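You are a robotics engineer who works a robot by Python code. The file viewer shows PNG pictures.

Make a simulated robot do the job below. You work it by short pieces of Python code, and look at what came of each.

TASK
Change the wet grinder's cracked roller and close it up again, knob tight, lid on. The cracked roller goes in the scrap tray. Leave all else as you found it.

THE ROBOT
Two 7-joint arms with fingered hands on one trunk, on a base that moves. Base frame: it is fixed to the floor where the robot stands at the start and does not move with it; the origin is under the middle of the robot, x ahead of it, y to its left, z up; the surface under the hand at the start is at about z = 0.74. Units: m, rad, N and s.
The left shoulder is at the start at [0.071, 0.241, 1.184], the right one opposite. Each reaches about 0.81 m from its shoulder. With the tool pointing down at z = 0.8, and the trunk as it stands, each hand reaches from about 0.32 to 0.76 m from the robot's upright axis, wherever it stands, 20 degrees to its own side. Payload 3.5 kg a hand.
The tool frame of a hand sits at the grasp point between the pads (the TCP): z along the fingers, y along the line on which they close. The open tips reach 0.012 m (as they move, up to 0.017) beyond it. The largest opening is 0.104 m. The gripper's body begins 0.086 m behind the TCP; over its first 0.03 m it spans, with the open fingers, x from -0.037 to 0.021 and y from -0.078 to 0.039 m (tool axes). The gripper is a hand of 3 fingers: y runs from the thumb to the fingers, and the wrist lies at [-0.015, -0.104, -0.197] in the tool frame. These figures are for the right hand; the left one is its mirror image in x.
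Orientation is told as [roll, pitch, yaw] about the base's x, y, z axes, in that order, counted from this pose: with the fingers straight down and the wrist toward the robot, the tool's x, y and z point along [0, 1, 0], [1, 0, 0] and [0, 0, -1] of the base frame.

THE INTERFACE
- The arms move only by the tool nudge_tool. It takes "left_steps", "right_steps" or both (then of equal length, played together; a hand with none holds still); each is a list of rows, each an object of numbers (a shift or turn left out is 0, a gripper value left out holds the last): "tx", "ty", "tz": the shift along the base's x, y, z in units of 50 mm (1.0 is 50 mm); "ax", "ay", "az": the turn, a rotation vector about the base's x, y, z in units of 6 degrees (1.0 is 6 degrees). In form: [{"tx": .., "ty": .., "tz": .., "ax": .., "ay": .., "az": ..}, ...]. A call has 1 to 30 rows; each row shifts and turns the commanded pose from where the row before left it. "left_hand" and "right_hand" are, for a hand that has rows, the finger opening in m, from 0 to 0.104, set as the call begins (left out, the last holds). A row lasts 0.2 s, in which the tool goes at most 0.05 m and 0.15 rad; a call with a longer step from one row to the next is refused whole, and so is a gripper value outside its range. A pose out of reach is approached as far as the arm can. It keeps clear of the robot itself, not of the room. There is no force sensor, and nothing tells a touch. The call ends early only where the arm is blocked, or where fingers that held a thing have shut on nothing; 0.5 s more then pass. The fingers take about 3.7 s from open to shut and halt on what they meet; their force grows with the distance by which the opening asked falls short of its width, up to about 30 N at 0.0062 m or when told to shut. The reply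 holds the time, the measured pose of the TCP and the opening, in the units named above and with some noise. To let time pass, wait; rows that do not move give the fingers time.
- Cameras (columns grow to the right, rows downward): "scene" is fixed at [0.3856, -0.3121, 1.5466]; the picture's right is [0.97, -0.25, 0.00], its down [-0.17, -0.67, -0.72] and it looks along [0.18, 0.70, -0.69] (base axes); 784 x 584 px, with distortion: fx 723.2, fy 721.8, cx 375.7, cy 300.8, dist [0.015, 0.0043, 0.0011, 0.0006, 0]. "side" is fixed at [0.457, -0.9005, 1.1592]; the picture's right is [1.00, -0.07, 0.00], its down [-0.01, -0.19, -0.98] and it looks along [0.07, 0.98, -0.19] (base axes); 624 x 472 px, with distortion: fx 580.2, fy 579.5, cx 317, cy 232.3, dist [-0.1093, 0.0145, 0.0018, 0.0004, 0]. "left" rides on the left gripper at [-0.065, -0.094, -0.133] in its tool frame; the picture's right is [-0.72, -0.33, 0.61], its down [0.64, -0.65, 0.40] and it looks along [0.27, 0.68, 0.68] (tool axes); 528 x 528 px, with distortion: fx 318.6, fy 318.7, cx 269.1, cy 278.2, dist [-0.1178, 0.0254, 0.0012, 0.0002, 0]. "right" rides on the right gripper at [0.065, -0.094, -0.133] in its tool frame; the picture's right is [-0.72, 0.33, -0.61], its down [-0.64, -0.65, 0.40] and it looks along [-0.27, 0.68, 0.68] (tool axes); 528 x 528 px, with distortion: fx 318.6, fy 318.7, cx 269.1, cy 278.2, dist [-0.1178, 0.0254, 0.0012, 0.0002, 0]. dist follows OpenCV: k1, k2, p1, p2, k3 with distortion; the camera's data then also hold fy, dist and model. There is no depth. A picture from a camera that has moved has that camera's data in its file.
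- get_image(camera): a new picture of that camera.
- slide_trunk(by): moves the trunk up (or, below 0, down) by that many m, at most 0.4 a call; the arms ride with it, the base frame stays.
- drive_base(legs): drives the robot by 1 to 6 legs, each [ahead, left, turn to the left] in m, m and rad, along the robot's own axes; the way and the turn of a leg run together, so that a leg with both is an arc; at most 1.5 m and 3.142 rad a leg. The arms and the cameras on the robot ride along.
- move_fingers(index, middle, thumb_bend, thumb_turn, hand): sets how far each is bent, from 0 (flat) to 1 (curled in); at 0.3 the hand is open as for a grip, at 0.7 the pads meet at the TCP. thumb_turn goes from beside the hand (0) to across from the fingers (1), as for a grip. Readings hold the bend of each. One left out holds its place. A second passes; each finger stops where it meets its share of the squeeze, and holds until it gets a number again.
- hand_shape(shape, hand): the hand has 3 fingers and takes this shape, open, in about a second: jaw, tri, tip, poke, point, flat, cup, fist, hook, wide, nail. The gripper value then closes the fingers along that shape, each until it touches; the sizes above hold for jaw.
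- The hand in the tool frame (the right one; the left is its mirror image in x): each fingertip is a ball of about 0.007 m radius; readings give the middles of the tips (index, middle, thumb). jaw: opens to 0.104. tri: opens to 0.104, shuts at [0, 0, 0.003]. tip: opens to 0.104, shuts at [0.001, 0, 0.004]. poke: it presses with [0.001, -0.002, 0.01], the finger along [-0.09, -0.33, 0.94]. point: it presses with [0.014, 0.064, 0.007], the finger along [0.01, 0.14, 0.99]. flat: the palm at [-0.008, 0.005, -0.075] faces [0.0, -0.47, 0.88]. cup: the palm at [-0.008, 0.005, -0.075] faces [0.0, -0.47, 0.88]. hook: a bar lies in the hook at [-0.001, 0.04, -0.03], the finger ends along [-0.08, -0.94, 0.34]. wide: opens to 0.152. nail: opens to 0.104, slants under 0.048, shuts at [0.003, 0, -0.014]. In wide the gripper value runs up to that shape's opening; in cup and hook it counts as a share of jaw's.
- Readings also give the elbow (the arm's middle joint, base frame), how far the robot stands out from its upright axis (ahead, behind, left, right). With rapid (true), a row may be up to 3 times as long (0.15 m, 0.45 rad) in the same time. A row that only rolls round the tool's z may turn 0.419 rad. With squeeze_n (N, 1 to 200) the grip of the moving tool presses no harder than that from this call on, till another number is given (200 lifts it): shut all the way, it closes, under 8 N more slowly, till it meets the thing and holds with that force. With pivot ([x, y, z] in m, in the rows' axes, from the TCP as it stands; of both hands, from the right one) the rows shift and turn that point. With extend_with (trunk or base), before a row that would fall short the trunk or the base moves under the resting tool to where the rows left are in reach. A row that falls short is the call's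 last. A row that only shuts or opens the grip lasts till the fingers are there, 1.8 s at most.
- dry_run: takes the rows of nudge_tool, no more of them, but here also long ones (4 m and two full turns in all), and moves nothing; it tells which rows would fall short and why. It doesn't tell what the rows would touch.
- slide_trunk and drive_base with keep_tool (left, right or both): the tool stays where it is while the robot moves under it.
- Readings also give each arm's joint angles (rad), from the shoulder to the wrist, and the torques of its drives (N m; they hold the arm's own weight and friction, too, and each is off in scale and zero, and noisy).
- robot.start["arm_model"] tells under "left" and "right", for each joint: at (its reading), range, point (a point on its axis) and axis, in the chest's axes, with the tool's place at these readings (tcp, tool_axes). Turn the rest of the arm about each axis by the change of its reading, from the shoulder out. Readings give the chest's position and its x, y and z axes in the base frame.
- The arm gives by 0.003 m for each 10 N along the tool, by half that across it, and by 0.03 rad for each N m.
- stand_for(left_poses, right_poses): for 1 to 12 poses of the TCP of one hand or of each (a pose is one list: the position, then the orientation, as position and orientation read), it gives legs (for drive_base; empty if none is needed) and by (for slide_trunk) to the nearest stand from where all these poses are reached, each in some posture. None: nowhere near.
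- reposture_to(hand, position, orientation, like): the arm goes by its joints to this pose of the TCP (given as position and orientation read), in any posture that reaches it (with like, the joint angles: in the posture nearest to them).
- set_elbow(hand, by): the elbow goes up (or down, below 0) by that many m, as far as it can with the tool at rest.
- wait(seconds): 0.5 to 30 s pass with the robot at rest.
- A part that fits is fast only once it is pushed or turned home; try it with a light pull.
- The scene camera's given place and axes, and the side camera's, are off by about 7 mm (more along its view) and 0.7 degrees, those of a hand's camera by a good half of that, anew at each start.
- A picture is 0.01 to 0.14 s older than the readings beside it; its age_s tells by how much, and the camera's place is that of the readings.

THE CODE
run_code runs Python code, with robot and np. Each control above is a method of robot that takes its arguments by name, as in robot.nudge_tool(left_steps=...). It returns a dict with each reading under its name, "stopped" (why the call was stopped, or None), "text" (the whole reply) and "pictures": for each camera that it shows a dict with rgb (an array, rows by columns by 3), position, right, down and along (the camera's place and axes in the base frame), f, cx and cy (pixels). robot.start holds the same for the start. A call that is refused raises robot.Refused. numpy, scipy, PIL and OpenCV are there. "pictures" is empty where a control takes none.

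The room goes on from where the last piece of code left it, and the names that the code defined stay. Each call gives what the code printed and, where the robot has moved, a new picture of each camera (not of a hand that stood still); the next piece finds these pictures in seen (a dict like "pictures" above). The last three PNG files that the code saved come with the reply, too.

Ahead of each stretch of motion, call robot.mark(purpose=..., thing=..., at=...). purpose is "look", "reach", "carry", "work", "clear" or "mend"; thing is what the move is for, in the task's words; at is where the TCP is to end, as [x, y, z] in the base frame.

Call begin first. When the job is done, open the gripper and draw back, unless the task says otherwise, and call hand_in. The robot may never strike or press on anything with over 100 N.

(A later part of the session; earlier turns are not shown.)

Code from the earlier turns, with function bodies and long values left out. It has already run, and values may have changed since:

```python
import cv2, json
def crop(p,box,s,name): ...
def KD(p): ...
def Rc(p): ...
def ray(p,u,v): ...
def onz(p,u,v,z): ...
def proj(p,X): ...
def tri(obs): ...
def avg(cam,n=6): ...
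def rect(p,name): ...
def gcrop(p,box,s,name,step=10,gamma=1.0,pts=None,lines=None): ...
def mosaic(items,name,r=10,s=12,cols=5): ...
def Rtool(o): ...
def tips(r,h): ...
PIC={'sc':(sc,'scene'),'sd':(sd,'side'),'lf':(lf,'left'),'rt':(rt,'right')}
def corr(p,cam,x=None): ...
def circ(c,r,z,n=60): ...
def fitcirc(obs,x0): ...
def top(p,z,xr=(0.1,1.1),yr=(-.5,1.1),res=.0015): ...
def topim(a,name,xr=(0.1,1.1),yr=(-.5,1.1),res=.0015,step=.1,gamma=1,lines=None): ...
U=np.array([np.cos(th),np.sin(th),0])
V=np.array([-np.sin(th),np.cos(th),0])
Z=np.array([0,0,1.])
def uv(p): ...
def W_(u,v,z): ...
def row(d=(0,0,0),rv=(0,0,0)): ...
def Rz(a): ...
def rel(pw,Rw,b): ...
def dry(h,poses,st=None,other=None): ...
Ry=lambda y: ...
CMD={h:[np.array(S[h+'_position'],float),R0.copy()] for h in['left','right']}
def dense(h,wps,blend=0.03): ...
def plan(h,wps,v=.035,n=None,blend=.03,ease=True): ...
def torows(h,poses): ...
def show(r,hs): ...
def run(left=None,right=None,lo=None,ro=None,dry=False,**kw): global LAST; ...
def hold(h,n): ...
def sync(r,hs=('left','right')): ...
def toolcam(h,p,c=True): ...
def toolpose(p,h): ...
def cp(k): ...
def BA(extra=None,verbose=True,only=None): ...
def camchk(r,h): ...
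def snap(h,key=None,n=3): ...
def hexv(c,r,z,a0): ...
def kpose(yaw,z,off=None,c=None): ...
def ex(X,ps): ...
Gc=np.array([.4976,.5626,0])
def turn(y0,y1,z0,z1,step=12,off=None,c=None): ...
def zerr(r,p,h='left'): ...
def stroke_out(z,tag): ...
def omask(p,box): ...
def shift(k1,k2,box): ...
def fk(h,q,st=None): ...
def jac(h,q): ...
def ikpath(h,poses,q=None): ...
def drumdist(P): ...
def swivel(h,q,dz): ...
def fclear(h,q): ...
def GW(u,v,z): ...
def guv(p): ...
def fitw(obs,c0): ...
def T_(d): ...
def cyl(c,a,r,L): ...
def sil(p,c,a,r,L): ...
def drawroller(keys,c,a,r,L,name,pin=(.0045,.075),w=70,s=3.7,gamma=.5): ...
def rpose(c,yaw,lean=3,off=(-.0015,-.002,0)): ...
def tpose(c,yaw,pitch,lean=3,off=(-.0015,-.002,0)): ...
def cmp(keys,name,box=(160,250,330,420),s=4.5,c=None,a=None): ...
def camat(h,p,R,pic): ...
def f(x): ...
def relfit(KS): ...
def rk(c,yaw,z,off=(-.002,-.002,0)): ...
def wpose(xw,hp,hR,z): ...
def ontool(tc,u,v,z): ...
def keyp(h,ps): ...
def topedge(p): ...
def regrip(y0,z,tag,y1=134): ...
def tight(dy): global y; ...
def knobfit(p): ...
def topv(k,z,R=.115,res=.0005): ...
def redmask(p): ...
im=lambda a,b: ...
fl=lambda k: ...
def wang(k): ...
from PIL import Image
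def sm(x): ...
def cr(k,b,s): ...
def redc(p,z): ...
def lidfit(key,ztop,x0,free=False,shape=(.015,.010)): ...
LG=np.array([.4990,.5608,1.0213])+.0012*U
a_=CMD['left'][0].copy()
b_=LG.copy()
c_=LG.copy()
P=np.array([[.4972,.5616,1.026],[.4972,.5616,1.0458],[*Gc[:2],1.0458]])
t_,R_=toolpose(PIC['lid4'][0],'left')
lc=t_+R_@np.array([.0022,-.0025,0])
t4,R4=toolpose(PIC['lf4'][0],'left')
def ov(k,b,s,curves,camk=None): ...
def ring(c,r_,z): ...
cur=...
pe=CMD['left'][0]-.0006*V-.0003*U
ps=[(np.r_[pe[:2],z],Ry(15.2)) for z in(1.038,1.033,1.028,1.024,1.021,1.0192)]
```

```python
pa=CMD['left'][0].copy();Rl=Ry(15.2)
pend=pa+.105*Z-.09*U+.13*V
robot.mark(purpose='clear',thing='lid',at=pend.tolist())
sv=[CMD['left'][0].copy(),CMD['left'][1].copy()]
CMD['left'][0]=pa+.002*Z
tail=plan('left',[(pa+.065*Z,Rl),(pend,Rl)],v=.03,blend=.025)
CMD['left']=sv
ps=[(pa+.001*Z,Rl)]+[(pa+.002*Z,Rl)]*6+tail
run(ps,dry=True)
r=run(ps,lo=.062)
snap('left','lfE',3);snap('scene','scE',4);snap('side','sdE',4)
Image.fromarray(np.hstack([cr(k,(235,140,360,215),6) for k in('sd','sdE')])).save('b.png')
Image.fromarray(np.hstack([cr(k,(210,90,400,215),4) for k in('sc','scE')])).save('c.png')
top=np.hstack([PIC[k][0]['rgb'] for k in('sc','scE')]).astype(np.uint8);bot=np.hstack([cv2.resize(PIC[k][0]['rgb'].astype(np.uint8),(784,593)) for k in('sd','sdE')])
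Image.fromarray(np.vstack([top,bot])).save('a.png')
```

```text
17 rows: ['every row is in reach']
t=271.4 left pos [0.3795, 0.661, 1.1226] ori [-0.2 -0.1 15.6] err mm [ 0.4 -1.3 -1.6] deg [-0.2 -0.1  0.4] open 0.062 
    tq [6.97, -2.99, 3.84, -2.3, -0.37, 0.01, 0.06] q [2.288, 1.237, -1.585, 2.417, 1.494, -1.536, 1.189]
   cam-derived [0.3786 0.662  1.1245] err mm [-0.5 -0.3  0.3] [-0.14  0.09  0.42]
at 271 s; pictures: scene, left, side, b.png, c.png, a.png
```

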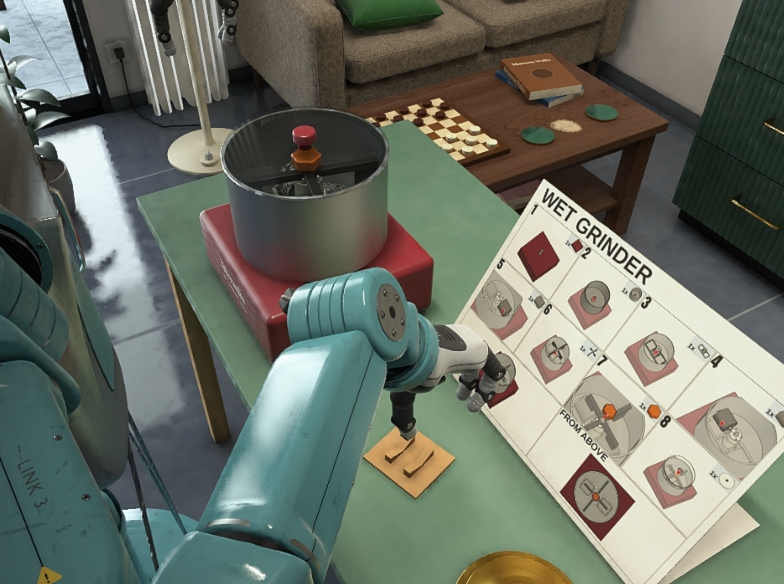

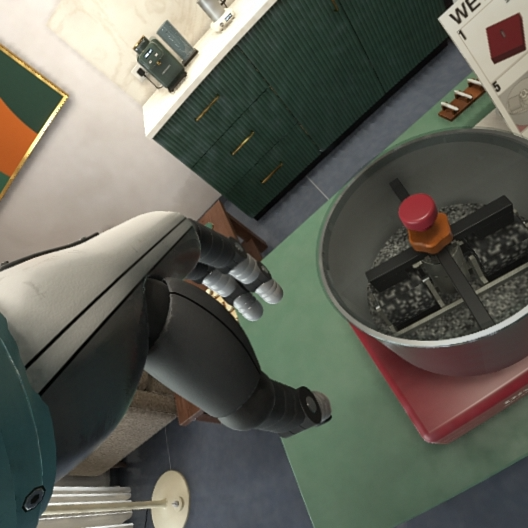

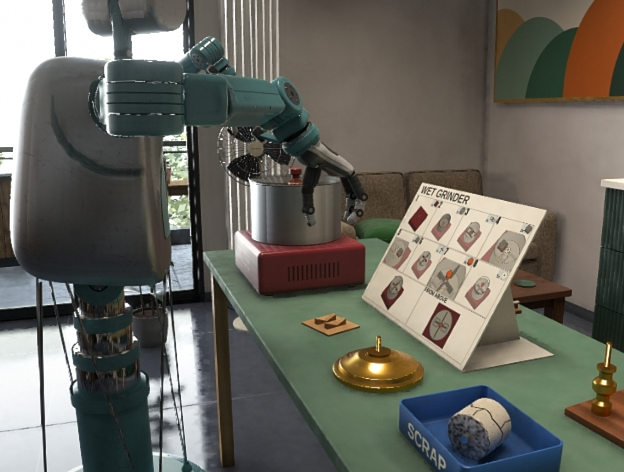

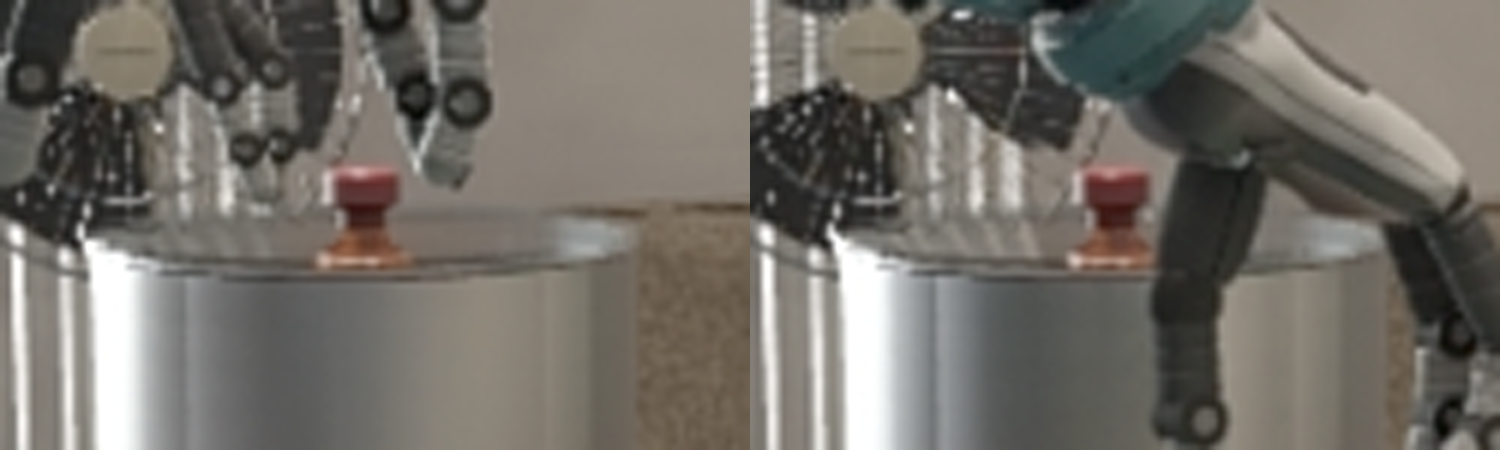

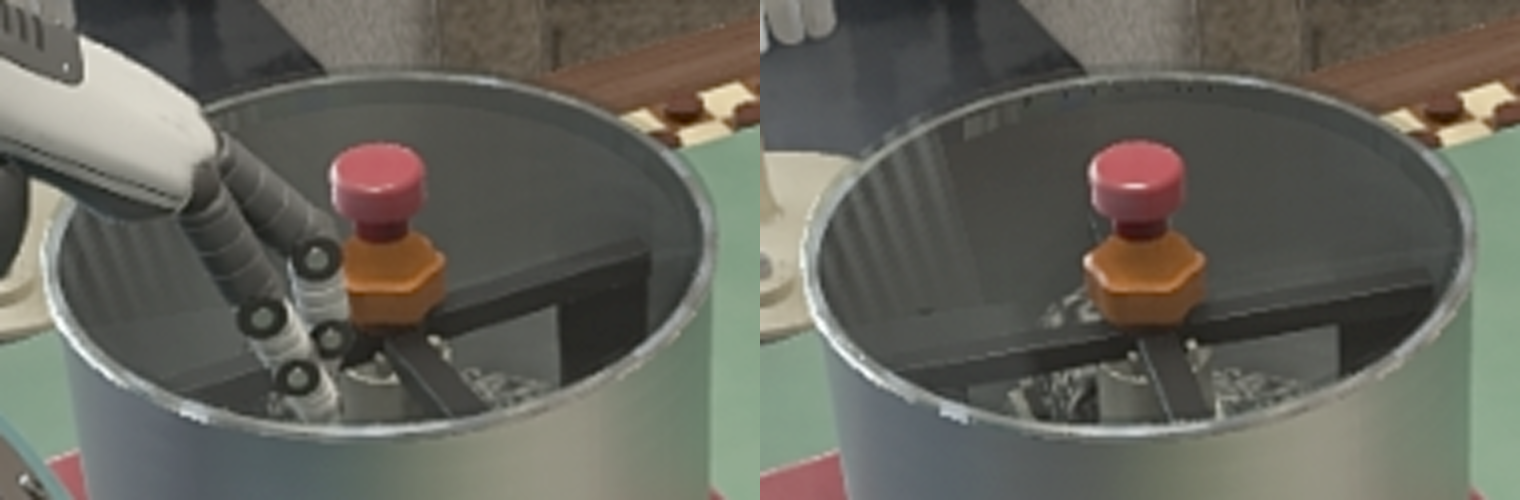

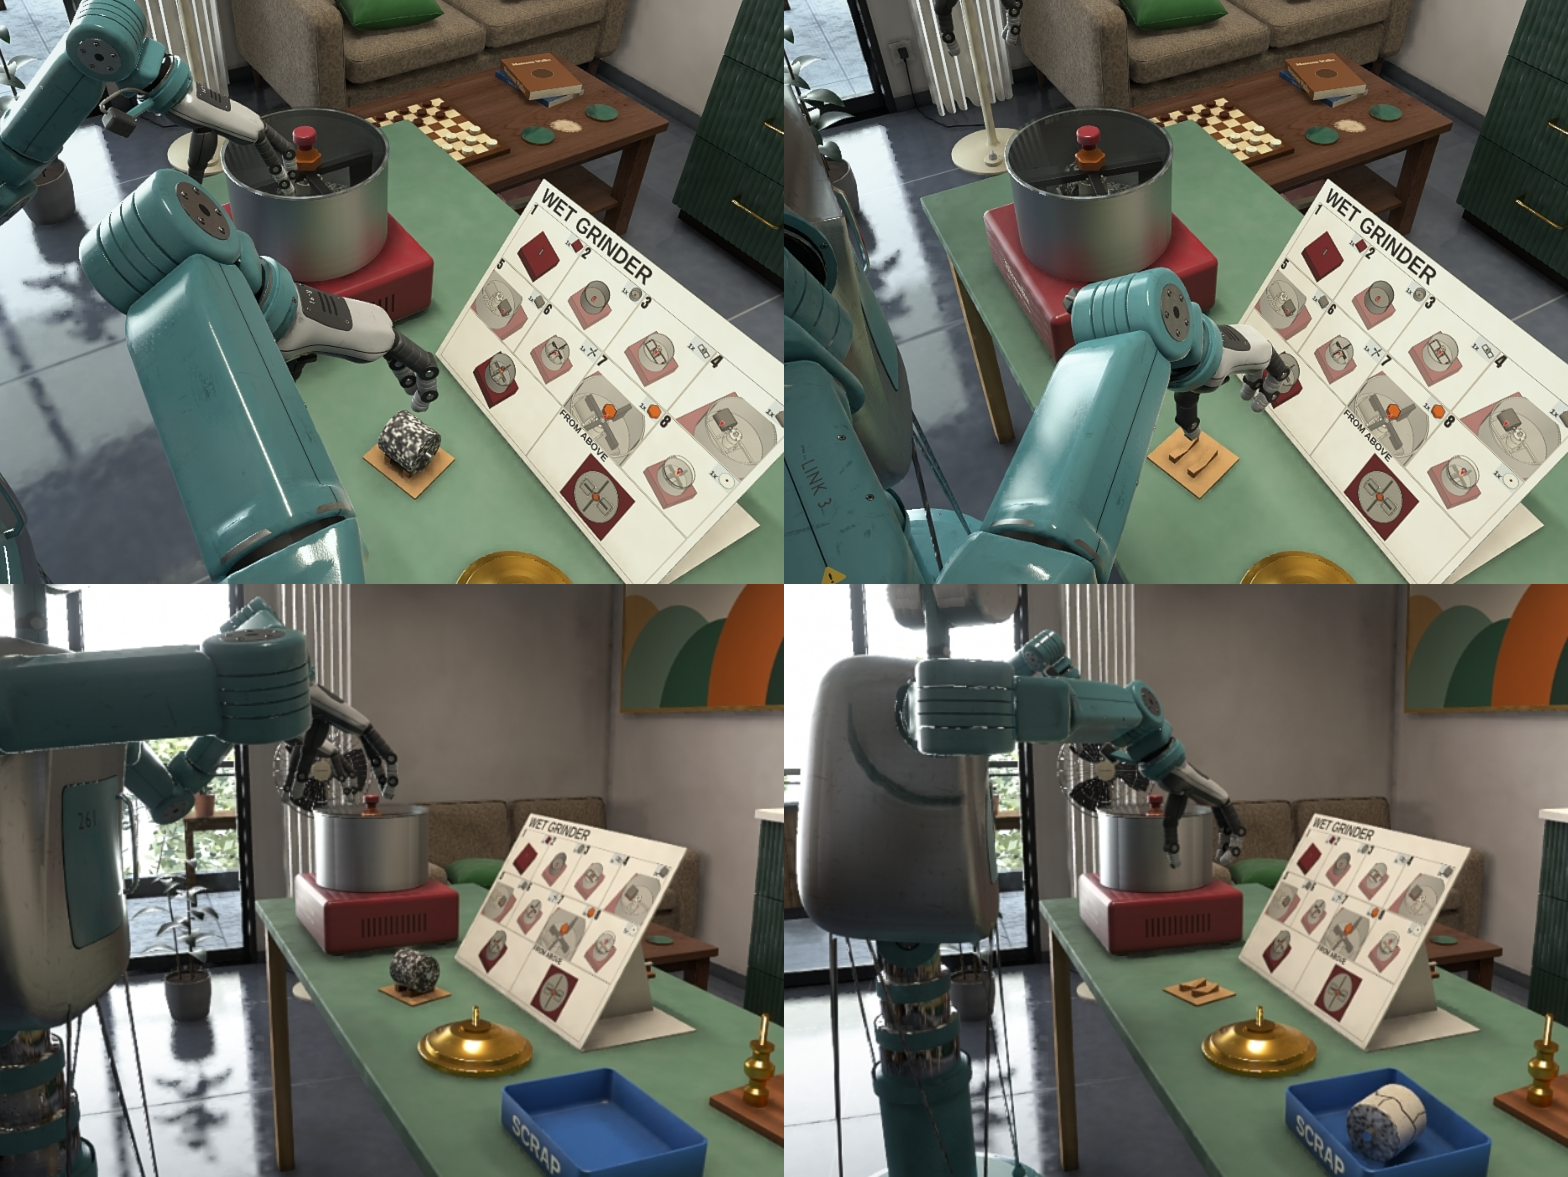

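Request:
hand_in()

```text
Handed in.
```

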